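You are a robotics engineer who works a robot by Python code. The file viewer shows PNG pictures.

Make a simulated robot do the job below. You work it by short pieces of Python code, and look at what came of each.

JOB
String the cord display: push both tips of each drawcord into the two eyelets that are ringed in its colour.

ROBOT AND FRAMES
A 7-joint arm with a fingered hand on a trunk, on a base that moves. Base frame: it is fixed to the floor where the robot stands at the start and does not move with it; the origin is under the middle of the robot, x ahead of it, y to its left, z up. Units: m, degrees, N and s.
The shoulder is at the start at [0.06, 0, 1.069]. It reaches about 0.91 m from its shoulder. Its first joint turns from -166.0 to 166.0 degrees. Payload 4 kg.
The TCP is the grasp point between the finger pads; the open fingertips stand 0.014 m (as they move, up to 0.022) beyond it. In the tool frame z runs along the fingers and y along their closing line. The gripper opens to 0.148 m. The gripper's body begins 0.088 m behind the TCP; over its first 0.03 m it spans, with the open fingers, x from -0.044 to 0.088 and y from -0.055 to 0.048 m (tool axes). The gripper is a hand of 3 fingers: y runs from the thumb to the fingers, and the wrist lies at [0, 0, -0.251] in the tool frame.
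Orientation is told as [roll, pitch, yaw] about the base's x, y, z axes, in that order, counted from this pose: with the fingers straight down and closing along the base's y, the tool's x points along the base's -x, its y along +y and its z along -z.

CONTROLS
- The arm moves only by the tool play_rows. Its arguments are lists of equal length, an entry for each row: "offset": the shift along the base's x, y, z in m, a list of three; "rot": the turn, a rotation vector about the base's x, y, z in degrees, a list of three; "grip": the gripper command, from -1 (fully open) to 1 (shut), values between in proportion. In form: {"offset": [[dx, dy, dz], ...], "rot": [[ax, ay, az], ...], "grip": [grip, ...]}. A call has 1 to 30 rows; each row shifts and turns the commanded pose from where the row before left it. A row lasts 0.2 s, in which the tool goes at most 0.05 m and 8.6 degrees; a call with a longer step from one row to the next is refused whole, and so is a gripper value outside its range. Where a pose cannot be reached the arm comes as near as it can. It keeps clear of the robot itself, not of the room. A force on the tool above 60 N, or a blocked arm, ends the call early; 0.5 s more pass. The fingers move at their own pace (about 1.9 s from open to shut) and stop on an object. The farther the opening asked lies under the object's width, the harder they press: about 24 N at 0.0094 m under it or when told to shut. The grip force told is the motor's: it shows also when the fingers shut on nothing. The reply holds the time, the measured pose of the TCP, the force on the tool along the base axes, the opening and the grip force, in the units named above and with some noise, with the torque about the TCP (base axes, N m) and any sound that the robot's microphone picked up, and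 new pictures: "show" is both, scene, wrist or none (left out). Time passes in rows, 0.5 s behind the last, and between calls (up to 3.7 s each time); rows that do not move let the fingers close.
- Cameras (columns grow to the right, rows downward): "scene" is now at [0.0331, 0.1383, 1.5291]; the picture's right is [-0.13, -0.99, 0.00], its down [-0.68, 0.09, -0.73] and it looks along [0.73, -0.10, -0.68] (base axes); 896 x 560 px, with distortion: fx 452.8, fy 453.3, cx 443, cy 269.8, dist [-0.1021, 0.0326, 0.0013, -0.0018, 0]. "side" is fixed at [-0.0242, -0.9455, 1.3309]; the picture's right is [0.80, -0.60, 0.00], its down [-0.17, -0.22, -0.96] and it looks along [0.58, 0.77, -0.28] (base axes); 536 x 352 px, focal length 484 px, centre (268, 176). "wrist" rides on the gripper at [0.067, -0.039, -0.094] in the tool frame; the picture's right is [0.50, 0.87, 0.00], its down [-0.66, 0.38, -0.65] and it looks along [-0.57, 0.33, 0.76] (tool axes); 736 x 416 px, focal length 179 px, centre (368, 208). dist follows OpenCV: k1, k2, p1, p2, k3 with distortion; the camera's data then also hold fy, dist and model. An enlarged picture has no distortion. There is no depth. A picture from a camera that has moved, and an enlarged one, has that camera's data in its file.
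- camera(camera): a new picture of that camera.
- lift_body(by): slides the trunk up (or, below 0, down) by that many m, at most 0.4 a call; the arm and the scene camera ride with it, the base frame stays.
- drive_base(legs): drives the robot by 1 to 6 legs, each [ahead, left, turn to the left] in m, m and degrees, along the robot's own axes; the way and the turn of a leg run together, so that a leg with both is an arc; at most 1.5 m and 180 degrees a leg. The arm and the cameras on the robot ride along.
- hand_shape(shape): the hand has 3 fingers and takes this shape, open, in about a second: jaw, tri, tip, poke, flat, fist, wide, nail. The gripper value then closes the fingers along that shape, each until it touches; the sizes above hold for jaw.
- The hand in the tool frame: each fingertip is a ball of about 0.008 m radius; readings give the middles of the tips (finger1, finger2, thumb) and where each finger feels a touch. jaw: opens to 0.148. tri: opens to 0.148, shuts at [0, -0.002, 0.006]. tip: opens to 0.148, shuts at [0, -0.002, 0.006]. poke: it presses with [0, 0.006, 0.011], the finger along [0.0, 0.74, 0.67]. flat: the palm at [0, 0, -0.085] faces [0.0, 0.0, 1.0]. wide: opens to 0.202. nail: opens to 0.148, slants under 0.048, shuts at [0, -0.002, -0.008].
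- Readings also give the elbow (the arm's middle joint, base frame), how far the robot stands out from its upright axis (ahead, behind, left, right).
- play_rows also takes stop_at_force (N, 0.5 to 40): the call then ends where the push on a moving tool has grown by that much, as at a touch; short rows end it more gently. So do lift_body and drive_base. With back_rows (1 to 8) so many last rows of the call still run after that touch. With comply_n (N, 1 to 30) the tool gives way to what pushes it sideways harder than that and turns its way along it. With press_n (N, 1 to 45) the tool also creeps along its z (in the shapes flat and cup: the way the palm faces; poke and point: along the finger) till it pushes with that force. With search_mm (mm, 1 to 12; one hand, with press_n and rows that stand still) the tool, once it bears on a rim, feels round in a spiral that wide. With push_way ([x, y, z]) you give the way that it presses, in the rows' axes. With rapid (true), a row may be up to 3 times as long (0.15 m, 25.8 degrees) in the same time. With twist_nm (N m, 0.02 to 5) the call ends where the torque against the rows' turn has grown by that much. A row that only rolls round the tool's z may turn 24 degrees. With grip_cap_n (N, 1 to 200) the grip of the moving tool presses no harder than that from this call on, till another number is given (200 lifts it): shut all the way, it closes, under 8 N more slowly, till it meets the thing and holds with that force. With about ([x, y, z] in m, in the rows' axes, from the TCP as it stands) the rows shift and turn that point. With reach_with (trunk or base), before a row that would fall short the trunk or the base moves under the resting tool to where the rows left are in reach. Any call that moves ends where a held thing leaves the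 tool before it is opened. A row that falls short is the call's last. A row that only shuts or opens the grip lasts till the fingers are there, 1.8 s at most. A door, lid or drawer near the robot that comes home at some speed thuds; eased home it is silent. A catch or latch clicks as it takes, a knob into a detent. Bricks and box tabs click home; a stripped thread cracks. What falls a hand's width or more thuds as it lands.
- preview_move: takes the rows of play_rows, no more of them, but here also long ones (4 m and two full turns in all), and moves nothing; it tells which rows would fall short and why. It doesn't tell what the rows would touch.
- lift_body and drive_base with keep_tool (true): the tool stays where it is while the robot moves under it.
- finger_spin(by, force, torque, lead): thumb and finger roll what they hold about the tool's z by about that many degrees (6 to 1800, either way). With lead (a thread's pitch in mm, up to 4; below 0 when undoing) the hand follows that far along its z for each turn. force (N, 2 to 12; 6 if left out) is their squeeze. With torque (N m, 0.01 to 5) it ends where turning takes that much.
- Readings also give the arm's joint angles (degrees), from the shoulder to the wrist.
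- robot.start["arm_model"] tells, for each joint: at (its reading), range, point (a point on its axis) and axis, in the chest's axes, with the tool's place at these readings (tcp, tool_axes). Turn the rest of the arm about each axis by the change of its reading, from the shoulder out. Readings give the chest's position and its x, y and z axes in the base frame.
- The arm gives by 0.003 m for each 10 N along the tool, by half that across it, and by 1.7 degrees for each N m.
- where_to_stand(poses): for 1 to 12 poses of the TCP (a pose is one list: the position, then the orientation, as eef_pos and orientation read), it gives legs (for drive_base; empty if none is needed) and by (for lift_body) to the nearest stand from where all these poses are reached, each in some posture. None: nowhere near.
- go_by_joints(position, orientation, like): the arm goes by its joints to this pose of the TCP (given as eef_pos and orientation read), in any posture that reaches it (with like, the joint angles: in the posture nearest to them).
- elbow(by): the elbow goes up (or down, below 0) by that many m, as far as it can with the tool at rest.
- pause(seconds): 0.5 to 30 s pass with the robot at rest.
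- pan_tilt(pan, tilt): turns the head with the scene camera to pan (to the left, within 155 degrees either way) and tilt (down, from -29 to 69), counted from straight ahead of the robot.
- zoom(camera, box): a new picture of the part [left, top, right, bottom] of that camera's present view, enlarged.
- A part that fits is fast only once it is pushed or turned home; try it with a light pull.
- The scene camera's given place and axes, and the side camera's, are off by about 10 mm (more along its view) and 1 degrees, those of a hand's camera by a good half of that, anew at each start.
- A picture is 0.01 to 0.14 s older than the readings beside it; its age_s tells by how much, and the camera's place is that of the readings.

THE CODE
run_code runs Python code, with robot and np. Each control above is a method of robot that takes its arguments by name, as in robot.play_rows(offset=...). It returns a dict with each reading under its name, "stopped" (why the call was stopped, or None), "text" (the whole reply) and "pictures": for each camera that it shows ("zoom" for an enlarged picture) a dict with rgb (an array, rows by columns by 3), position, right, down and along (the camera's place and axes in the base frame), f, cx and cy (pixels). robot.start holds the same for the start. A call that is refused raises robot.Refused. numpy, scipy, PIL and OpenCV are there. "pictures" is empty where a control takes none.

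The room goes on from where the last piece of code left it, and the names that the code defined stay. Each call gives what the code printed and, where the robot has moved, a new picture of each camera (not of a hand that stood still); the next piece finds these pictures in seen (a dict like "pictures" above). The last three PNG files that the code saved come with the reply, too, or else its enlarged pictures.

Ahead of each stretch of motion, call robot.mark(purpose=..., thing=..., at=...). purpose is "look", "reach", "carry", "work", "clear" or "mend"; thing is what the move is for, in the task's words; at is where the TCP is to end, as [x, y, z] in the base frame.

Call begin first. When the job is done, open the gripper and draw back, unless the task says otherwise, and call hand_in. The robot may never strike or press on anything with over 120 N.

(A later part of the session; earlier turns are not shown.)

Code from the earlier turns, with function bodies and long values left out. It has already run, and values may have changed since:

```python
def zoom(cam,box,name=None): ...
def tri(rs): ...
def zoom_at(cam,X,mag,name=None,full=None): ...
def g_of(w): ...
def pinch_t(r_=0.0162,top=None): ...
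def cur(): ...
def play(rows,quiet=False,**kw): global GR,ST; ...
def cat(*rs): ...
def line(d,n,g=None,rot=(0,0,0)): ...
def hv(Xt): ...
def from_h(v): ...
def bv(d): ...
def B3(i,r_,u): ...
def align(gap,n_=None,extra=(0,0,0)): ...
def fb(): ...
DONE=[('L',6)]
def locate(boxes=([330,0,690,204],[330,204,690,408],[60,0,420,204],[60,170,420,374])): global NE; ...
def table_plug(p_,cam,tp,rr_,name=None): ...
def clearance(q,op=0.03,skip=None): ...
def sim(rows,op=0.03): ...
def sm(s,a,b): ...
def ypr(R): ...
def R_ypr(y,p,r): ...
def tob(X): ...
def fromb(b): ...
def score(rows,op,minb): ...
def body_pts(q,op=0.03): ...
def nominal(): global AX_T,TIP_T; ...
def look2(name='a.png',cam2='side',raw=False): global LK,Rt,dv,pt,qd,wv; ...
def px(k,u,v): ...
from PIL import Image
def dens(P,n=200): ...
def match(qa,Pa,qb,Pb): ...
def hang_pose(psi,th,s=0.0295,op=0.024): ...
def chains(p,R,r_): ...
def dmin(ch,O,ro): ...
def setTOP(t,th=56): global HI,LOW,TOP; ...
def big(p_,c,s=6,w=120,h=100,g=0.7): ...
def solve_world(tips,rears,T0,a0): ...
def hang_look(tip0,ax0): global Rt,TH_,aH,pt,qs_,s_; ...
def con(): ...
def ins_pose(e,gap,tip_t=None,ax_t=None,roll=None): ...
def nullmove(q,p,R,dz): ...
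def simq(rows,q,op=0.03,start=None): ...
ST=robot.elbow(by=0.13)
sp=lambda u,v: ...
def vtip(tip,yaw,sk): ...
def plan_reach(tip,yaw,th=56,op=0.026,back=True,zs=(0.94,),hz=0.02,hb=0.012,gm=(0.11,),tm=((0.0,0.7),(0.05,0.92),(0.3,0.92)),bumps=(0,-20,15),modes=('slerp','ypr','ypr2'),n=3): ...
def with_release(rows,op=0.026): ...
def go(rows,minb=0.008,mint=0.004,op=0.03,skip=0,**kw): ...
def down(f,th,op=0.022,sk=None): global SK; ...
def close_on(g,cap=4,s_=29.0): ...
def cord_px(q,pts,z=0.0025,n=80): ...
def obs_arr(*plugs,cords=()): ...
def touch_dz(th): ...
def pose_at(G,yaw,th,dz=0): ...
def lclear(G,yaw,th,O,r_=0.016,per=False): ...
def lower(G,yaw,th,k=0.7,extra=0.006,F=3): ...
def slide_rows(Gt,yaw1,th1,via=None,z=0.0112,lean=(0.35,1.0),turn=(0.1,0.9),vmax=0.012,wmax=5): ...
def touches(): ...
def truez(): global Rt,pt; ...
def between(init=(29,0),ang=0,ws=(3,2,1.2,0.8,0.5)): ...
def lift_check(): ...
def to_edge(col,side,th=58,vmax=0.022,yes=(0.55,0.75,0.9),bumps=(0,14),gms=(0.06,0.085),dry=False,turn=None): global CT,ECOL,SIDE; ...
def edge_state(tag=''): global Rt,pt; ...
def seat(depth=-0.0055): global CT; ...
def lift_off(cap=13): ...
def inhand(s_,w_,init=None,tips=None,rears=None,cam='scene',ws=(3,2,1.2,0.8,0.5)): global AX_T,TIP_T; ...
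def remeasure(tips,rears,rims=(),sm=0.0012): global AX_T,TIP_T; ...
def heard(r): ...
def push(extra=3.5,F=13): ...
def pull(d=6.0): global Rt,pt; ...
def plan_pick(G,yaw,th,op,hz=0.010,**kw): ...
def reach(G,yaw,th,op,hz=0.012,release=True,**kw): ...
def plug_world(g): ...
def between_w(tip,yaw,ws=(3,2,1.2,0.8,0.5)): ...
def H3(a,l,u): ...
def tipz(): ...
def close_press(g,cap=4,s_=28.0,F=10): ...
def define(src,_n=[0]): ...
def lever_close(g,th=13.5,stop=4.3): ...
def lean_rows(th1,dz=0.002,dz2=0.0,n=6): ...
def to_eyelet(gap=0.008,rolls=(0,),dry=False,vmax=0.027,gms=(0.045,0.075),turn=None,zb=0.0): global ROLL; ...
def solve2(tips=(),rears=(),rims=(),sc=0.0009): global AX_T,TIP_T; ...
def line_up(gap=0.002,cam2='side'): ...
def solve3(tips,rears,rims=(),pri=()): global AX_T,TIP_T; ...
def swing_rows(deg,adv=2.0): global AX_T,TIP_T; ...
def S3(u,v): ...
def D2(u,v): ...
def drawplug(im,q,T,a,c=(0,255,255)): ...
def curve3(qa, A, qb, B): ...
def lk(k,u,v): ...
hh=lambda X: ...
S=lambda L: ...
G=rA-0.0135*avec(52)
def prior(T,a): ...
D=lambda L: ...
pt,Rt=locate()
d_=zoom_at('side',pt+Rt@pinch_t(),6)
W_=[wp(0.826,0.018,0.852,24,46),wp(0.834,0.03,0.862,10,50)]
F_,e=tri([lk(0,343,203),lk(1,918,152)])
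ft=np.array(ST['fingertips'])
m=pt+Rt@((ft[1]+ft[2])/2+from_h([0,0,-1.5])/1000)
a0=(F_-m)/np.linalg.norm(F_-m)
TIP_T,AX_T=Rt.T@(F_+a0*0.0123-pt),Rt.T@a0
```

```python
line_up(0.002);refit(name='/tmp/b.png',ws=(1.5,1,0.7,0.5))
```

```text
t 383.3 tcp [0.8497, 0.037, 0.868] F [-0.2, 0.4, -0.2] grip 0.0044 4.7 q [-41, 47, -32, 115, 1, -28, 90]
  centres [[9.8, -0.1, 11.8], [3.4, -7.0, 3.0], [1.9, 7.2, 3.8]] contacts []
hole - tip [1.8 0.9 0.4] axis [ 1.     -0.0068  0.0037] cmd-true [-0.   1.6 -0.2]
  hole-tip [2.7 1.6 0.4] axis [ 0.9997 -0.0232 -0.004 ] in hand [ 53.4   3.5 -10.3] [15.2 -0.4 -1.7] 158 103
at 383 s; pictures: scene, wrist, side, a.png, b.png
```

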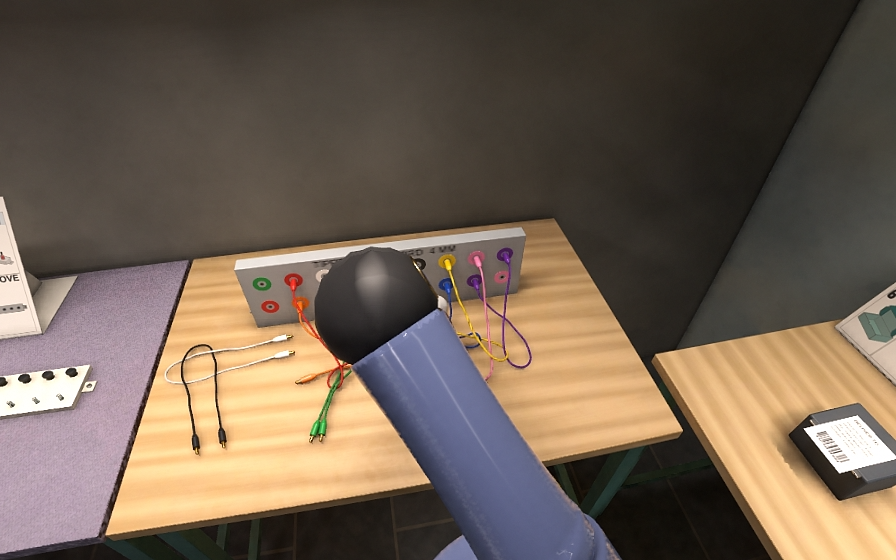

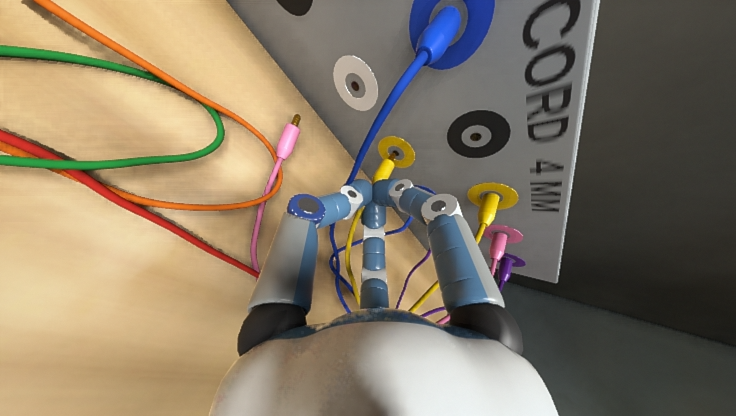

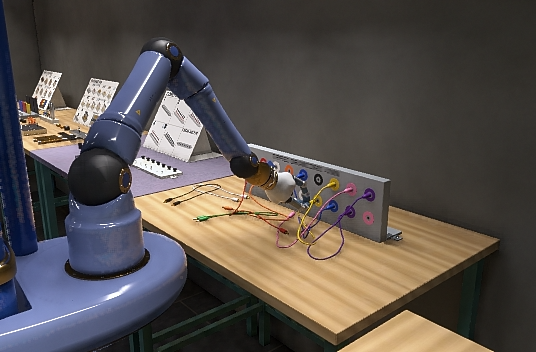

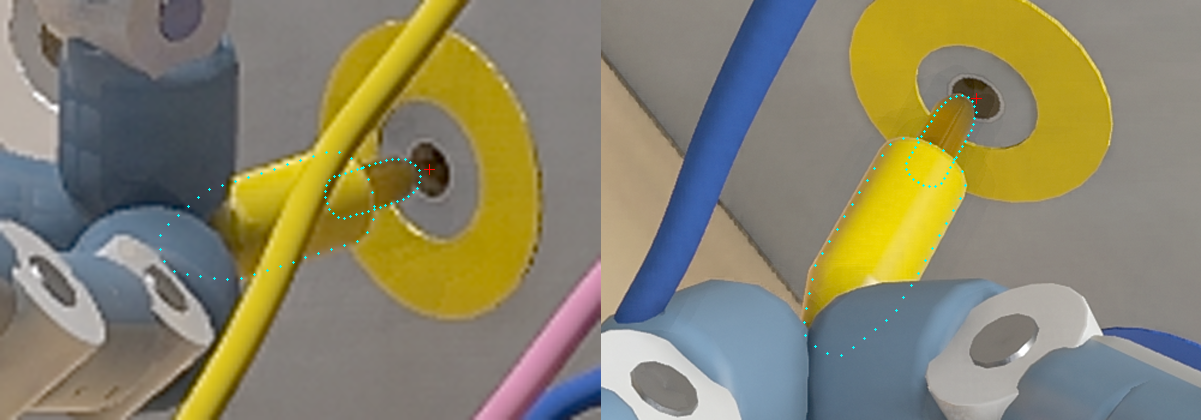

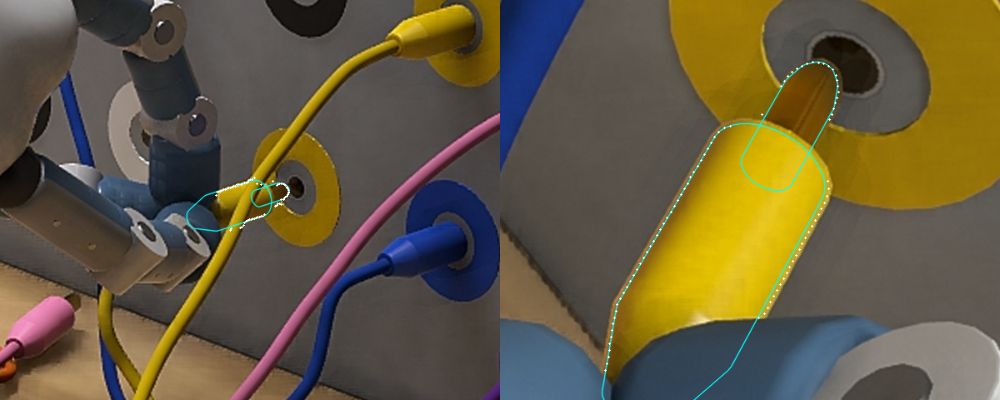

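```python
import inspect
look2('l2.png')
```

```text
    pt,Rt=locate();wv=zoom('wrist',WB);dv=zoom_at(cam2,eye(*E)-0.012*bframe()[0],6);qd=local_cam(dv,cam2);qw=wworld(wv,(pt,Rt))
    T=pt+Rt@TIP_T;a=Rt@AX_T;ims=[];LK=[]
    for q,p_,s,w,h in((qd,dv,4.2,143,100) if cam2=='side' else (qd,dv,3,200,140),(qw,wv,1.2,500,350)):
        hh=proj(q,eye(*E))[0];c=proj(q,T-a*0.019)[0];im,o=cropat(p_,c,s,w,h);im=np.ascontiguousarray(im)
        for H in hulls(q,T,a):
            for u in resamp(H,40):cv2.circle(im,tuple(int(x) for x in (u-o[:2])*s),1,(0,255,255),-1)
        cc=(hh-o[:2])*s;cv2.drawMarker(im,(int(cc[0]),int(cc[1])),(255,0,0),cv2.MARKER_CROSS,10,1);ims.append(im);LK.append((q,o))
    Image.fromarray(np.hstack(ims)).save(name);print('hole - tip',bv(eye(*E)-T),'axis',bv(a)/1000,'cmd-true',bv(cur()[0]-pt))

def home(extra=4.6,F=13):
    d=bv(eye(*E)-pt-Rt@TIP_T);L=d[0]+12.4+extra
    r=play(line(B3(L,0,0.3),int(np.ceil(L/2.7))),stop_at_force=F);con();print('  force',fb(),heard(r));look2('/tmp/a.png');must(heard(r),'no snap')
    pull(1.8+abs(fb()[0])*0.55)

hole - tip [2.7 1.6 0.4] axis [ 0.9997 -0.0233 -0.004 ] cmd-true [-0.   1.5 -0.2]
at 383 s; pictures: l2.png
```

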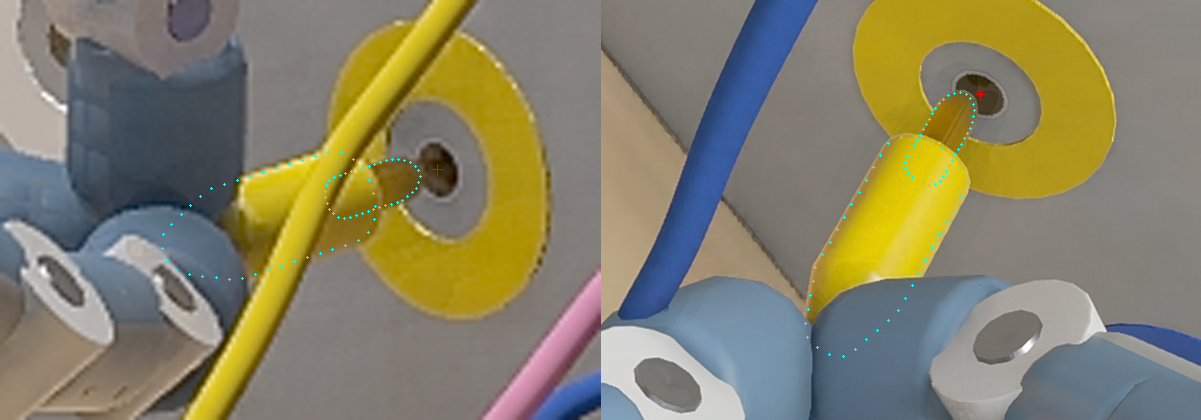

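```python
robot.mark(purpose='work',thing='yellow drawcord tip into its eyelet',at=(cur()[0]+B3(2.7+12.4,1.5,0.4)).tolist())
play(line(B3(1.7,1.3,0.3),1),stop_at_force=4);con();print(fb());look2('l2.png');refit()
```

```text
t 383.9 tcp [0.8498, 0.0347, 0.8675] F [-0.4, 0.1, 0.0] grip 0.0044 4.9 q [-41, 47, -32, 115, 0, -28, 90]
  centres [[9.8, -0.1, 11.8], [3.4, -7.0, 3.0], [1.9, 7.2, 3.8]] contacts []
[-0.4 -0.1  0. ]
hole - tip [ 0.9  0.2 -0.2] axis [ 0.9997 -0.0241 -0.0042] cmd-true [-0.1  1.4 -0.6]
  hole-tip [ 0.8  0.  -0.4] axis [ 0.9999 -0.0171 -0.0022] in hand [ 53.6   3.3 -10.1] [15.3 -0.2 -1.6] 169 115
at 384 s; pictures: scene, wrist, side, l2.png, a.png
```

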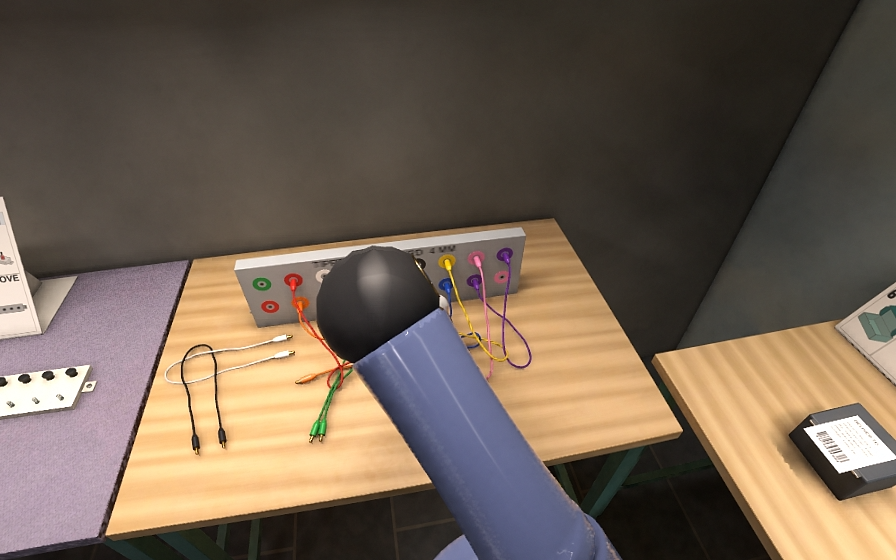

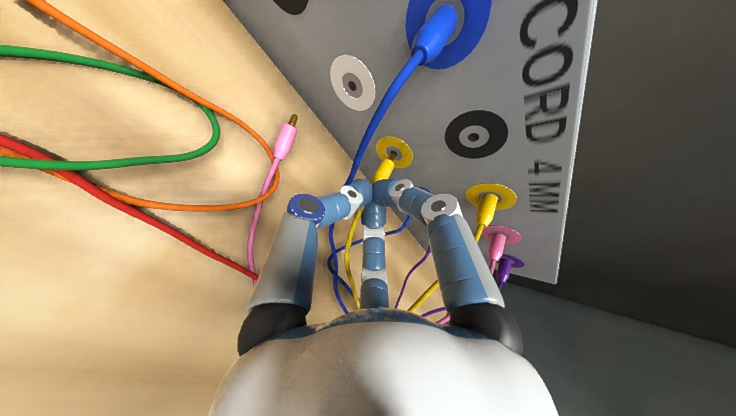

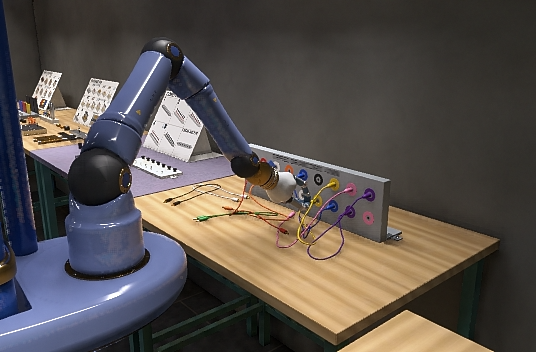

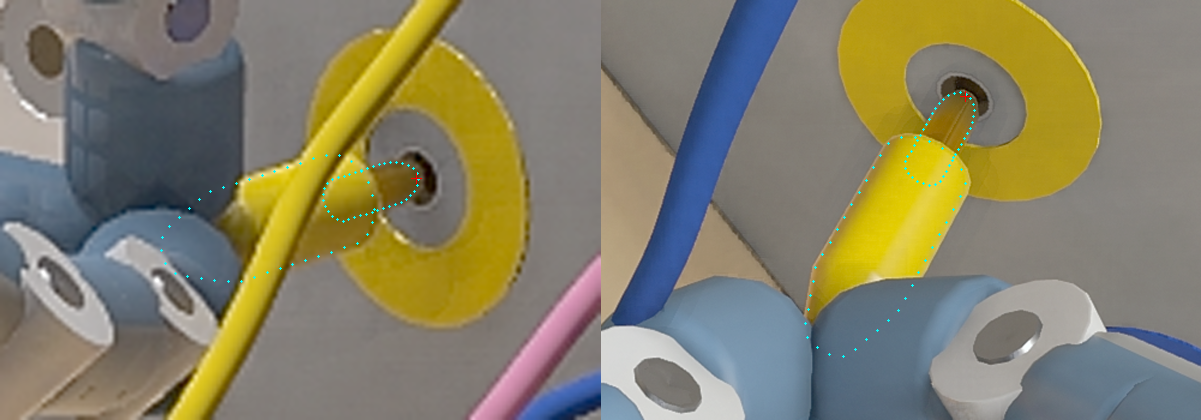

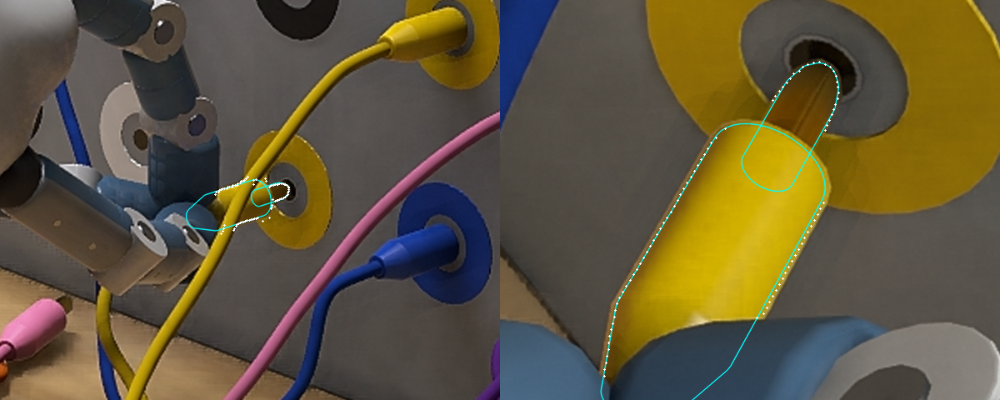

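```python
r=play(line(B3(0.8+7.0,0,-0.1),3),stop_at_force=5);con();print(fb(),r['stopped'],heard(r));look2('l2.png');refit()
```

```text
t 385.0 tcp [0.8594, 0.0354, 0.8679] F [-1.8, -0.1, -0.3] grip 0.0048 8.6 q [-40, 48, -32, 113, 0, -27, 90]
  centres [[9.0, 0.6, 11.2], [3.4, -7.0, 3.0], [1.9, 7.2, 3.8]] contacts []
[-1.8 -0.  -0.3] None []
hole - tip [-6.2  0.1 -0.6] axis [ 0.9999 -0.0165 -0.0031] cmd-true [ 0.7  1.6 -0.9]
  hole-tip [-5.8 -0.1 -0.1] axis [ 0.9997 -0.0181 -0.0169] in hand [ 53.2   3.  -10.5] [15.  -0.6 -1.4] 149 104
at 385 s; pictures: scene, wrist, side, l2.png, a.png
```

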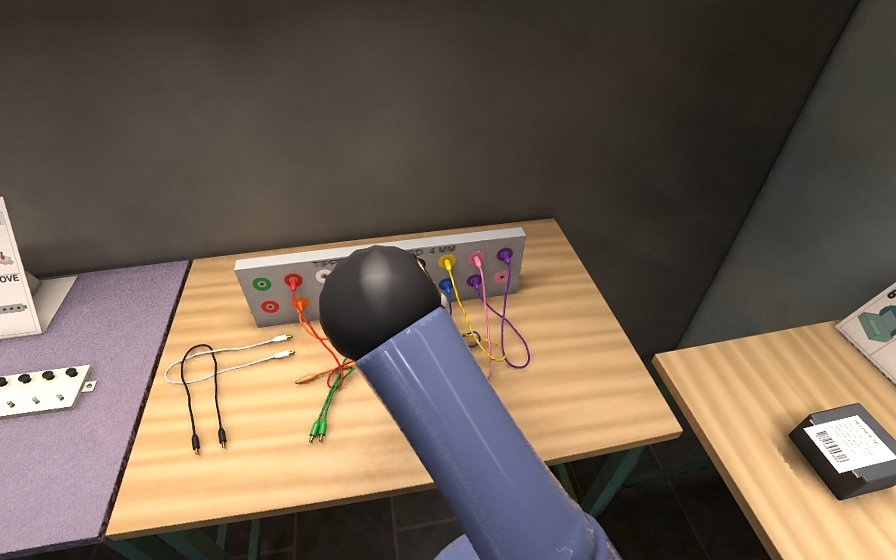

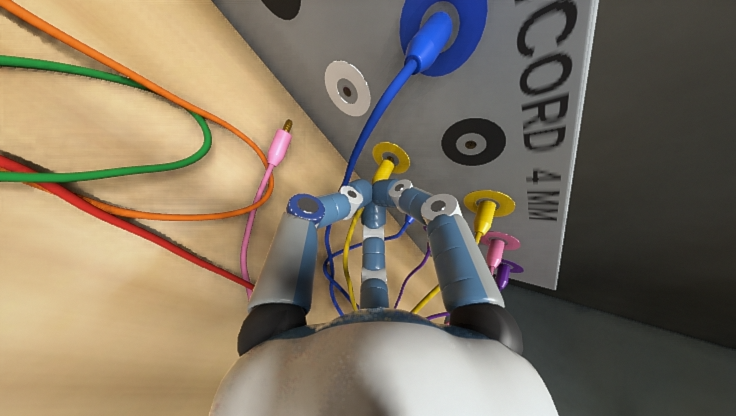

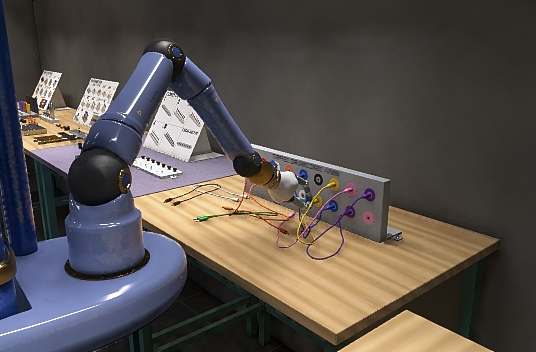

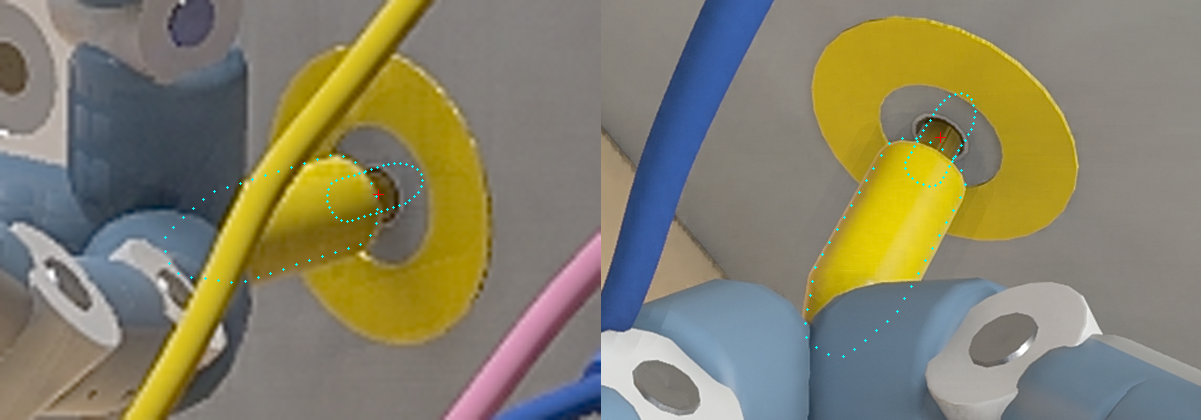

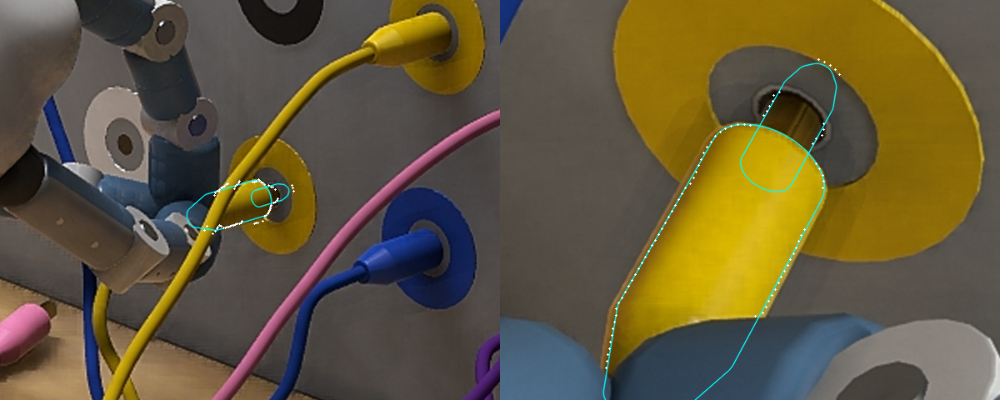

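```python
r=play(line(B3(6.5+4.5,0,0),4),stop_at_force=12);con();print(fb(),r['stopped'],heard(r));look2('l2.png')
```

```text
t 386.3 tcp [0.867, 0.0365, 0.8684] F [-6.9, -0.5, -0.5] grip 0.0039 4.9 q [-39, 48, -31, 111, 0, -26, 90] heard: snap
  centres [[9.0, 0.6, 11.2], [2.6, -7.2, 3.3], [1.9, 7.2, 3.8]] contacts []
[-6.9  0.1 -0.5] None ['heard: snap']
hole - tip [-14.7  -0.2   0.1] axis [ 0.9996 -0.0192 -0.0204] cmd-true [ 2.8  1.4 -0.8]
at 386 s; pictures: scene, wrist, side, l2.png
```

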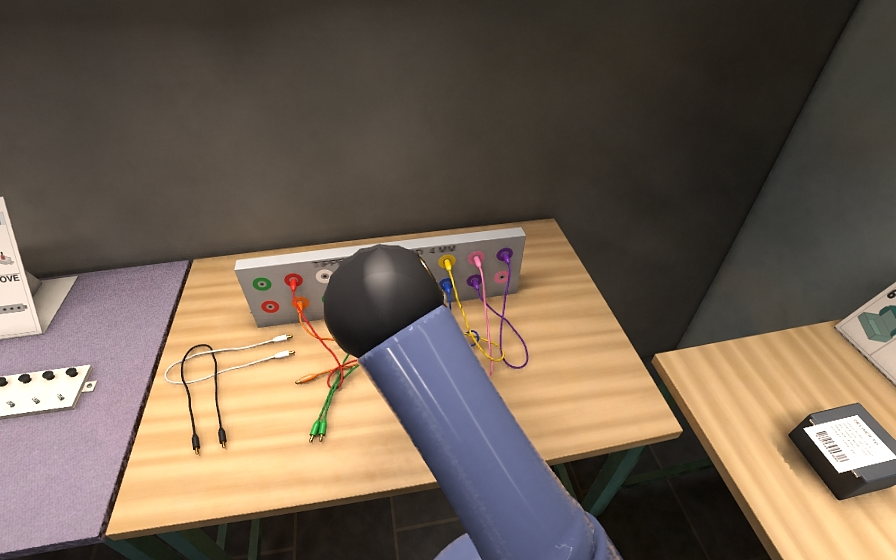

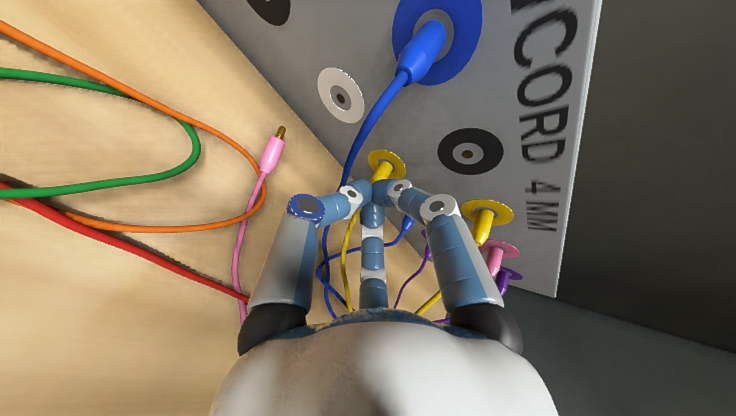

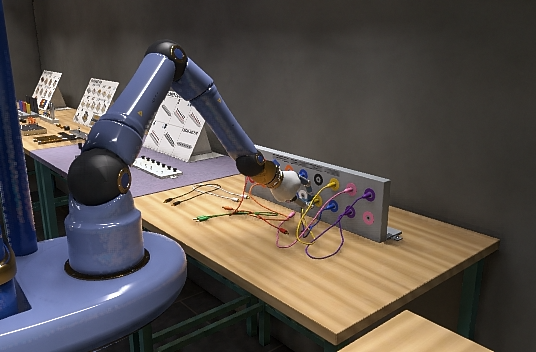

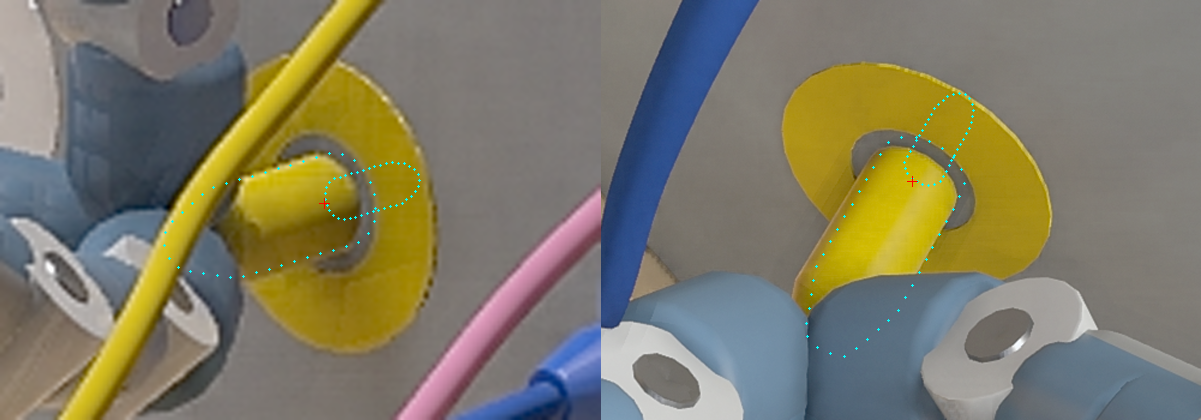

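```python
pull(6.0);look2('l2.png');con()
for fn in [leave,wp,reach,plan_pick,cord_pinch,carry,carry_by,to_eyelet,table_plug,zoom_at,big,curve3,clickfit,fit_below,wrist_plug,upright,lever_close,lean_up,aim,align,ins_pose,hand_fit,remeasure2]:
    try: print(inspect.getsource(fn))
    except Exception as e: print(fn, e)
```

```text
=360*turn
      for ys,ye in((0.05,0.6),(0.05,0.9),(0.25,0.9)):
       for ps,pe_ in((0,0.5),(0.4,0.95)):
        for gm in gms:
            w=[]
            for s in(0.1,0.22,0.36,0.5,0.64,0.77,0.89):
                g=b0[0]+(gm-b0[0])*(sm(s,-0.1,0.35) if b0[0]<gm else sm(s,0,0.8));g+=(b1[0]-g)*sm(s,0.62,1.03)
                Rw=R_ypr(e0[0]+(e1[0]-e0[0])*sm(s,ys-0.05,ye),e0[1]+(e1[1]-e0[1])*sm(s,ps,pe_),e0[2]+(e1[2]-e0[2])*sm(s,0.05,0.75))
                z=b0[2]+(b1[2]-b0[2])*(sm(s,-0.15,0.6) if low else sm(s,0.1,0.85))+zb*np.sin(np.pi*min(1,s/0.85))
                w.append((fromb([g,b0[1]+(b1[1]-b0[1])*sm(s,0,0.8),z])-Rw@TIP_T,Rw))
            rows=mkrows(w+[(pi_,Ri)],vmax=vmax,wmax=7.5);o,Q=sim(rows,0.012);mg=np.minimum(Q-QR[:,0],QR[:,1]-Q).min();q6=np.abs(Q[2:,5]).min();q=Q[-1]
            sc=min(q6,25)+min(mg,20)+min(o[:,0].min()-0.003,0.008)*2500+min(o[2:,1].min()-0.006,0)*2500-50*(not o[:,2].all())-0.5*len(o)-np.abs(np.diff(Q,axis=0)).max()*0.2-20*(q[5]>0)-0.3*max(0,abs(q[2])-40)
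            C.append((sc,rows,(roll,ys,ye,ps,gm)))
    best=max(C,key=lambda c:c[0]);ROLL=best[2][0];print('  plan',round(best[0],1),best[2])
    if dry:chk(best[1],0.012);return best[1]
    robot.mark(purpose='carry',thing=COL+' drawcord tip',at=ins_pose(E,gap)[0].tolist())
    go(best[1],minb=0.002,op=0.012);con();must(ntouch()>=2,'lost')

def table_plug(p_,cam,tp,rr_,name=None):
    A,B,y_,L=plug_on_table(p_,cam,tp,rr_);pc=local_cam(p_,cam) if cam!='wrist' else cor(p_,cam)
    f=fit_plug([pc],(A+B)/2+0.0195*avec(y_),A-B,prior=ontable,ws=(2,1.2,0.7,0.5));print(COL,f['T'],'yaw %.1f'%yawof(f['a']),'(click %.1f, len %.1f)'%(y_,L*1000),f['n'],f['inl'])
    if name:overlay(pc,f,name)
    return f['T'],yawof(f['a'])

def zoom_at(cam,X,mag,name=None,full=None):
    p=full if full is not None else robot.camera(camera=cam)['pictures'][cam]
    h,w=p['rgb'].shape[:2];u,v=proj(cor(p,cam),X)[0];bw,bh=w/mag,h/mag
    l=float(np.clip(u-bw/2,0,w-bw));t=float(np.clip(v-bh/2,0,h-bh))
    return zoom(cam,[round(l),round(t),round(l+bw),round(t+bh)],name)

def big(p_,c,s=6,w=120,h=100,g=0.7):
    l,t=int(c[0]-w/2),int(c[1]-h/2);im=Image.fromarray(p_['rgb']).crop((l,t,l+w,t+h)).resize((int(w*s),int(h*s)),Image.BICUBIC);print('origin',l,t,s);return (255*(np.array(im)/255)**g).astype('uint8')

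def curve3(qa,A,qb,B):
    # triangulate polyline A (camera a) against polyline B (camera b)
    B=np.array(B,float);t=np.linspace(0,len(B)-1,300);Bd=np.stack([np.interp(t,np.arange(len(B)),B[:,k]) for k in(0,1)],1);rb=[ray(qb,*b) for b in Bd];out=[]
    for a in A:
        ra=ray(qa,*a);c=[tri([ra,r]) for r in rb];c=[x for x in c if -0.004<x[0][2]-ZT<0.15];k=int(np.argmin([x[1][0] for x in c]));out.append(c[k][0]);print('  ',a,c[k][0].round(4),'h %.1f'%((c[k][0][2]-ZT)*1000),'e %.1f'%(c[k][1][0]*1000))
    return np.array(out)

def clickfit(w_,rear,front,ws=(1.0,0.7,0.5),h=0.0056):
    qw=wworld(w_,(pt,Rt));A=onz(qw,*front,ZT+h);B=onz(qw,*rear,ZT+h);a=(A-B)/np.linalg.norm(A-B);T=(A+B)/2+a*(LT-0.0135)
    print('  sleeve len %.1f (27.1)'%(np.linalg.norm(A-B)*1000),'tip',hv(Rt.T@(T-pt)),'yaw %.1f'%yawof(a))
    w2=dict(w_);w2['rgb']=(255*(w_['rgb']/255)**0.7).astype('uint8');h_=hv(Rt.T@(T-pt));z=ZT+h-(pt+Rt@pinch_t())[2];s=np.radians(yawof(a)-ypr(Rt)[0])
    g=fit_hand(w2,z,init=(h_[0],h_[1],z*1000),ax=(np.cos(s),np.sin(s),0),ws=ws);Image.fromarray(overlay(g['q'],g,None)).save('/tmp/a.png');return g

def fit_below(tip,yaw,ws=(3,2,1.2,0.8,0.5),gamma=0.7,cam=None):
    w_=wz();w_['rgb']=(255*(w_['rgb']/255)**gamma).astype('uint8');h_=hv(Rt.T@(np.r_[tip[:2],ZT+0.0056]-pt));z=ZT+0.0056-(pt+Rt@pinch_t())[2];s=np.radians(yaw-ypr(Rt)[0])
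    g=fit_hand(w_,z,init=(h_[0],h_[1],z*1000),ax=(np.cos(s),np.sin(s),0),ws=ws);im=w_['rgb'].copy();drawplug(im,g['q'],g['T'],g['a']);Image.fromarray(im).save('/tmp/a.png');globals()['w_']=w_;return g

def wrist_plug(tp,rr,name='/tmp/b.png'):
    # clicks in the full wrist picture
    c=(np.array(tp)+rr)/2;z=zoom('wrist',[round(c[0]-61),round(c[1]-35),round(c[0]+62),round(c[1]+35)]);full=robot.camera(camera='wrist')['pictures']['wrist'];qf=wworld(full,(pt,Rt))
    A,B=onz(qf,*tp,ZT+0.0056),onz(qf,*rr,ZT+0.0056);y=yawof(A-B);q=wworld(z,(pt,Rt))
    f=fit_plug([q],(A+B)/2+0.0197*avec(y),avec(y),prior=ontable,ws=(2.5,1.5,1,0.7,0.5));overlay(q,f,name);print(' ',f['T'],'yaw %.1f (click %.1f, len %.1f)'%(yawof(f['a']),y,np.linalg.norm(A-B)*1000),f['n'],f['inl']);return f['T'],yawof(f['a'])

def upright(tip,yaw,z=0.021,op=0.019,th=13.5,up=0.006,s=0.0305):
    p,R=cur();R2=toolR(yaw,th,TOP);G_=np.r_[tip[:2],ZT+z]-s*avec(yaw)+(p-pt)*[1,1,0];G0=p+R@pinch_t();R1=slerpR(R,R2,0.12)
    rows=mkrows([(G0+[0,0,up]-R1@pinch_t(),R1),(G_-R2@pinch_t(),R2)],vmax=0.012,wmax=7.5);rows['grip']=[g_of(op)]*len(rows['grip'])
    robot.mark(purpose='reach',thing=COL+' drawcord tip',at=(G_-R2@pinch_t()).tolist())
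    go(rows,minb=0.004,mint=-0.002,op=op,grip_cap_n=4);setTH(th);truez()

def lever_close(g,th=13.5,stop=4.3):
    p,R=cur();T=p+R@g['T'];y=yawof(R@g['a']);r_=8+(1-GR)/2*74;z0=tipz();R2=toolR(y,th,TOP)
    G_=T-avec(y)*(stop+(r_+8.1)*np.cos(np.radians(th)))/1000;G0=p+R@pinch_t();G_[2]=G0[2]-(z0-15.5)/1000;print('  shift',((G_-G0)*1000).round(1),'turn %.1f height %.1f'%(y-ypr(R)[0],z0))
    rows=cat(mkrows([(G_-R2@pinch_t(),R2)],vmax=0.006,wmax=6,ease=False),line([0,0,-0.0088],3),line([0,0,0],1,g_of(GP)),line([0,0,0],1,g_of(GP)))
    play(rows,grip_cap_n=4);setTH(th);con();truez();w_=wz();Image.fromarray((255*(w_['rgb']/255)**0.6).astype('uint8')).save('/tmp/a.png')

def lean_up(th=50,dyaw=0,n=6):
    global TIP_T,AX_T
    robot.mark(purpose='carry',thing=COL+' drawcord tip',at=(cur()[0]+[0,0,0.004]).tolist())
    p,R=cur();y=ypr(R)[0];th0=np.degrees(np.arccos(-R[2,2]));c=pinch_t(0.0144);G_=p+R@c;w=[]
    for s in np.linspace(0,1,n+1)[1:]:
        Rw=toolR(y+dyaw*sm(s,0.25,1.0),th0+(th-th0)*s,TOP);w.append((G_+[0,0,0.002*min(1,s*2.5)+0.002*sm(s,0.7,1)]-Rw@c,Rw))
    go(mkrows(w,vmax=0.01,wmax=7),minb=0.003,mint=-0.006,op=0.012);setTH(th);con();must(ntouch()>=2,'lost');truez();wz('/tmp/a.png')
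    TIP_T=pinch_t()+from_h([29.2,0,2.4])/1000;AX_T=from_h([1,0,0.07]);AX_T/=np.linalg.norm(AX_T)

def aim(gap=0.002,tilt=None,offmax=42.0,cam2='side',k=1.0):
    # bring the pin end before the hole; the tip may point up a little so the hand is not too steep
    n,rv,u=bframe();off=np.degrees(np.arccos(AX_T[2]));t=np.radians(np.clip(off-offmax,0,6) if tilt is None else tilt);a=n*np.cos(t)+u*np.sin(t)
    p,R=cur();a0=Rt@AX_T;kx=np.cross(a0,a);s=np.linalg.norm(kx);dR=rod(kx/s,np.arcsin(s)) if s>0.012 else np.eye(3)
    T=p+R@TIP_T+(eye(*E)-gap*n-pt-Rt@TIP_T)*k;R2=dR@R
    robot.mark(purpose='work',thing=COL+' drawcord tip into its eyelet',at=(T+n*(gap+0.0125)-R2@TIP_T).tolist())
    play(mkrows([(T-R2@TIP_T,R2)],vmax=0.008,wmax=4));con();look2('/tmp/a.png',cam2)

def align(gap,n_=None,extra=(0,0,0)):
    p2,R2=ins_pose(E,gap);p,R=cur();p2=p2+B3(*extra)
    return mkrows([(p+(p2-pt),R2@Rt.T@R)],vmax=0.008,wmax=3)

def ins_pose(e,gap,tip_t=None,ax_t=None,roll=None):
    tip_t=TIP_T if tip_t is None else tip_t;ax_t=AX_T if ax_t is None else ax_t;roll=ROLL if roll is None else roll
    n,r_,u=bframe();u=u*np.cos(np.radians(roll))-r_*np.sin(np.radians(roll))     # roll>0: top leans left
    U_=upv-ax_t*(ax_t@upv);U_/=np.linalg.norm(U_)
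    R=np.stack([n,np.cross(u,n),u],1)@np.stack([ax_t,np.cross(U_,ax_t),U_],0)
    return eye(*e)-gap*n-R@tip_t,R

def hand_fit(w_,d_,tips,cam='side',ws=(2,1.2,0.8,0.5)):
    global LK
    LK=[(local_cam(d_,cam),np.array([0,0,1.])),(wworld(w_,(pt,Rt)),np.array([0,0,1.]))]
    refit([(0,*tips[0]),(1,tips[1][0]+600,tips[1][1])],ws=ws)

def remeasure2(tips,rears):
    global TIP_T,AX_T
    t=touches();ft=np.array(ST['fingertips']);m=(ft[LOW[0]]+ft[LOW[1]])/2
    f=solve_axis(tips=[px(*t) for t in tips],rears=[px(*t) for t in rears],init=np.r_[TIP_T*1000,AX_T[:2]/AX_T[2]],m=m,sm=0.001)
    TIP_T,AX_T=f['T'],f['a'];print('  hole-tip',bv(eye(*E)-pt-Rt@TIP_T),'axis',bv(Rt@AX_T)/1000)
at 387 s; pictures: scene, wrist, side, l2.png
```

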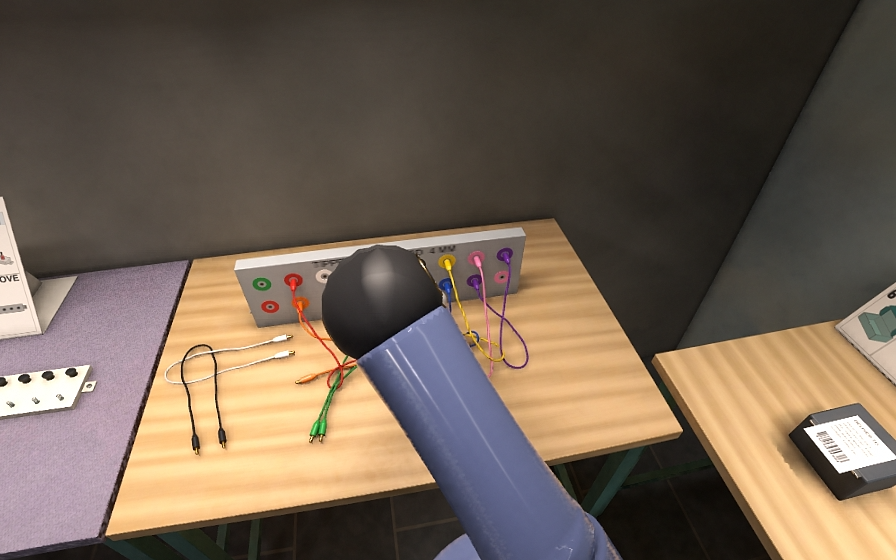

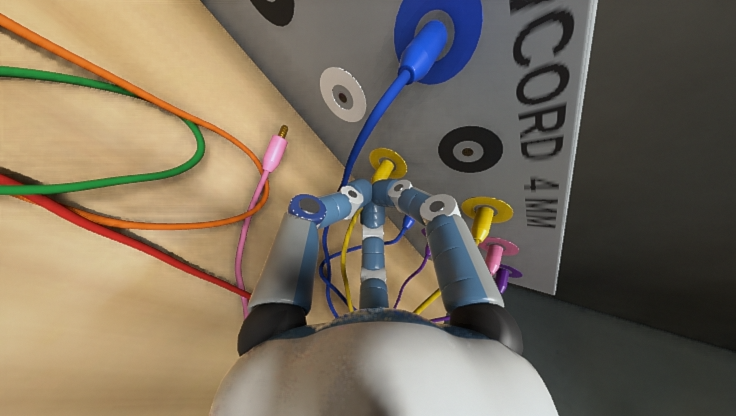

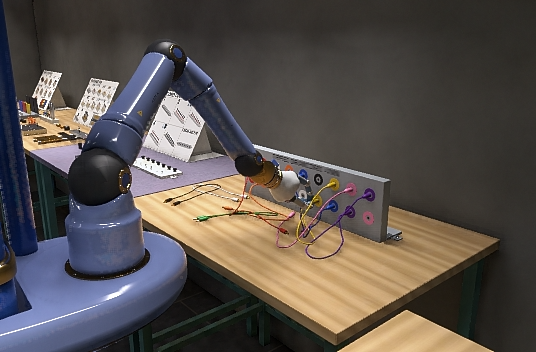

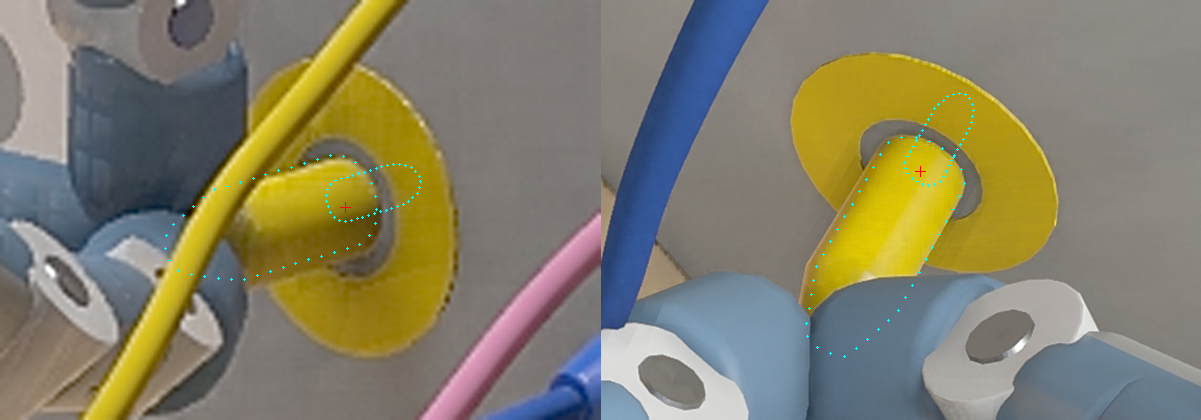

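```python
print(DONE,fb());con()
sv=zoom('side',[150,160,400,290],'s.png');cv_=zoom('scene',[150,260,450,470],'c.png')
```

```text
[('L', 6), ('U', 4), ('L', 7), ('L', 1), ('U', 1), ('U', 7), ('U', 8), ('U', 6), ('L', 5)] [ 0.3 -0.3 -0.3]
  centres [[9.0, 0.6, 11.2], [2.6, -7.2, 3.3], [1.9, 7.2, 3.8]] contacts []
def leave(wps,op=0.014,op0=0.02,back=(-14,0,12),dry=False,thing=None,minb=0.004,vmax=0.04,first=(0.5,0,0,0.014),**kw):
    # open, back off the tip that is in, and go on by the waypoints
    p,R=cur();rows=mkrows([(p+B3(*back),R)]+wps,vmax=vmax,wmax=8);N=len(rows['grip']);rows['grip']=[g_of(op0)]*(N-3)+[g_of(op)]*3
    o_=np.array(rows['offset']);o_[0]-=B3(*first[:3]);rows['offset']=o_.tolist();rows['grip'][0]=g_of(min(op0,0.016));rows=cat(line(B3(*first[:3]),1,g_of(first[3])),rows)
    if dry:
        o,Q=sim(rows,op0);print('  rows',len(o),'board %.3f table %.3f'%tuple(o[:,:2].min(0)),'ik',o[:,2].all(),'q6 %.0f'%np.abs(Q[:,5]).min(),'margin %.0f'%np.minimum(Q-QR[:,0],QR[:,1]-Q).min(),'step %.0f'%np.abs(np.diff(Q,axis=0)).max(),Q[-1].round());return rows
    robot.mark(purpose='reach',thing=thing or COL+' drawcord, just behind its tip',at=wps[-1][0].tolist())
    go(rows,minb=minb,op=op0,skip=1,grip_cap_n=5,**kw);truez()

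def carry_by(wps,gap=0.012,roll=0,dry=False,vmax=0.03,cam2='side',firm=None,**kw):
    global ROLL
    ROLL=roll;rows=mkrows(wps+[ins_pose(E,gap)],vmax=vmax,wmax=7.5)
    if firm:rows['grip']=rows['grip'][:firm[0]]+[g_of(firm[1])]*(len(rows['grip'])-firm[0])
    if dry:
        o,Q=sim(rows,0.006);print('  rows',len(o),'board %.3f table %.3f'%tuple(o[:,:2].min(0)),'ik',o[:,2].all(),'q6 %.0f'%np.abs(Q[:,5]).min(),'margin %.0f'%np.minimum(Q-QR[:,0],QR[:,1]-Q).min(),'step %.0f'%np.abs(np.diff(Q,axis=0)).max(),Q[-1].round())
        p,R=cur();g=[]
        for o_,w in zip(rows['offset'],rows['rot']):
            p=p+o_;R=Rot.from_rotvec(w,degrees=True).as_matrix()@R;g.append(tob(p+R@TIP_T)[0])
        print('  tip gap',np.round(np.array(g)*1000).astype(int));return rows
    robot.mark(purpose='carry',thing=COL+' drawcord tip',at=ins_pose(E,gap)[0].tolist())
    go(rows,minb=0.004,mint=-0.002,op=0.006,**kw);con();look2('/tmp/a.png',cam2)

at 387 s; pictures: s.png, c.png
```

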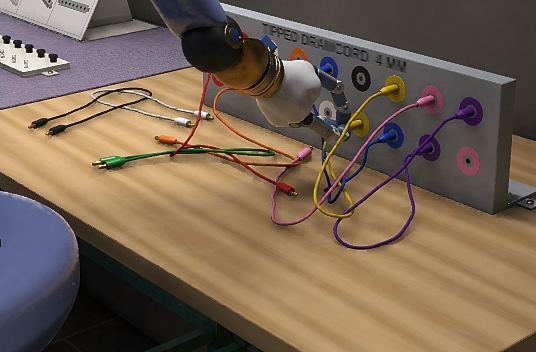

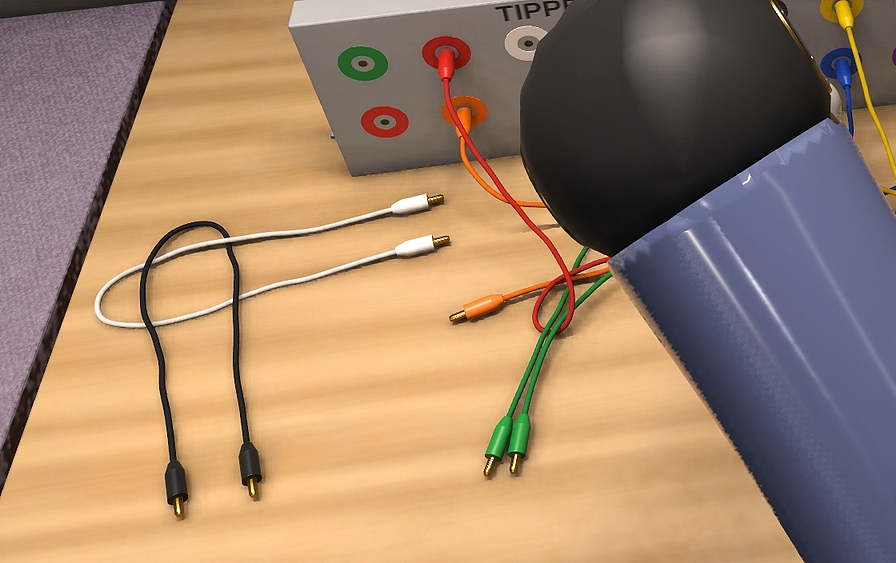

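```python
a=zoom('wrist',[0,20,330,330],'w.png');b=zoom('side',[190,200,300,260],'s.png');c=zoom('scene',[290,320,400,400],'c.png')
```

```text
at 387 s; pictures: w.png, s.png, c.png
```

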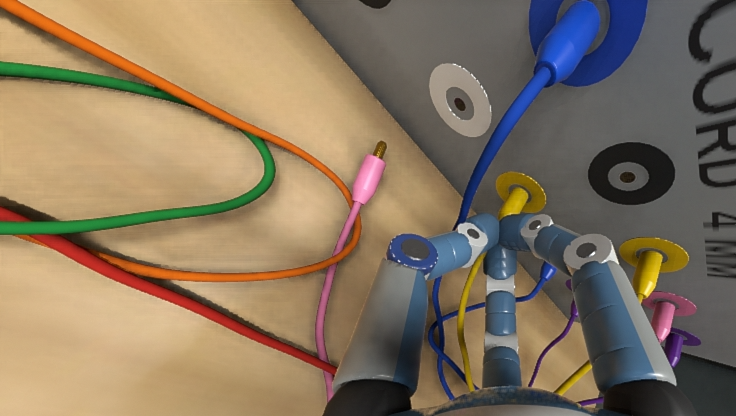

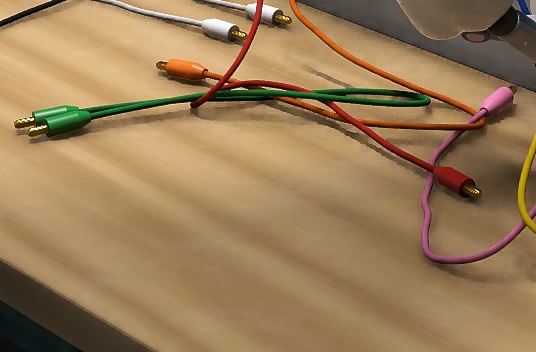

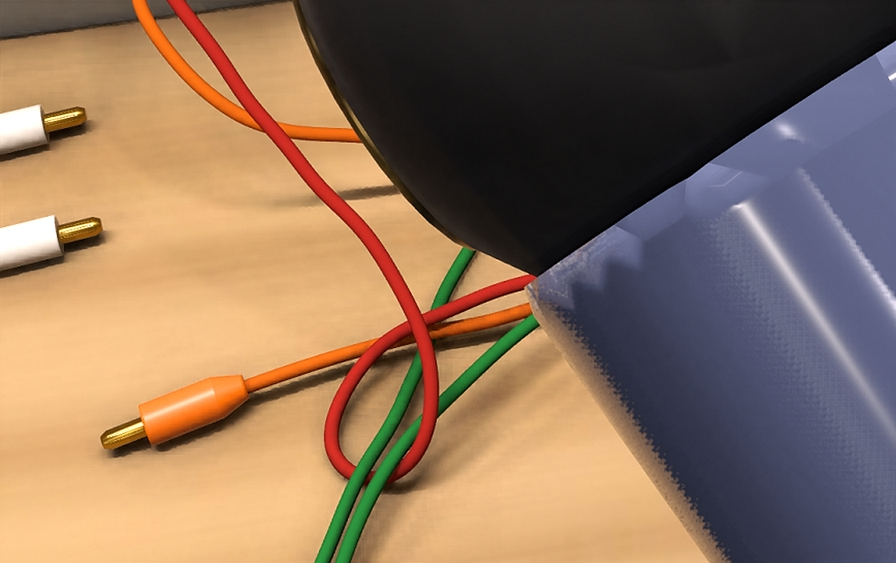

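```python
r=play(cat(line(B3(-3.0,0,0),1),line([0,0,0],1)));print(fb());look2('l2.png');con()
w1=zoom('wrist',[215,110,338,230],'w.png');s1=zoom_at('side',np.array([0.84,0.10,0.81]),6,'s.png')
```

```text
t 388.2 tcp [0.8616, 0.037, 0.869] F [2.7, -0.1, -1.4] grip 0.0031 10.9 q [-39, 48, -31, 112, 0, -27, 90]
[ 2.7  0.3 -1.4]
hole - tip [-10.4  -0.1  -1.3] axis [ 0.9997 -0.0194 -0.0141] cmd-true [-1.9  1.5 -1.9]
  centres [[9.4, -0.8, 10.5], [3.5, -7.6, 3.1], [1.9, 7.2, 3.8]] contacts []
at 388 s; pictures: scene, wrist, side, l2.png, w.png, s.png
```

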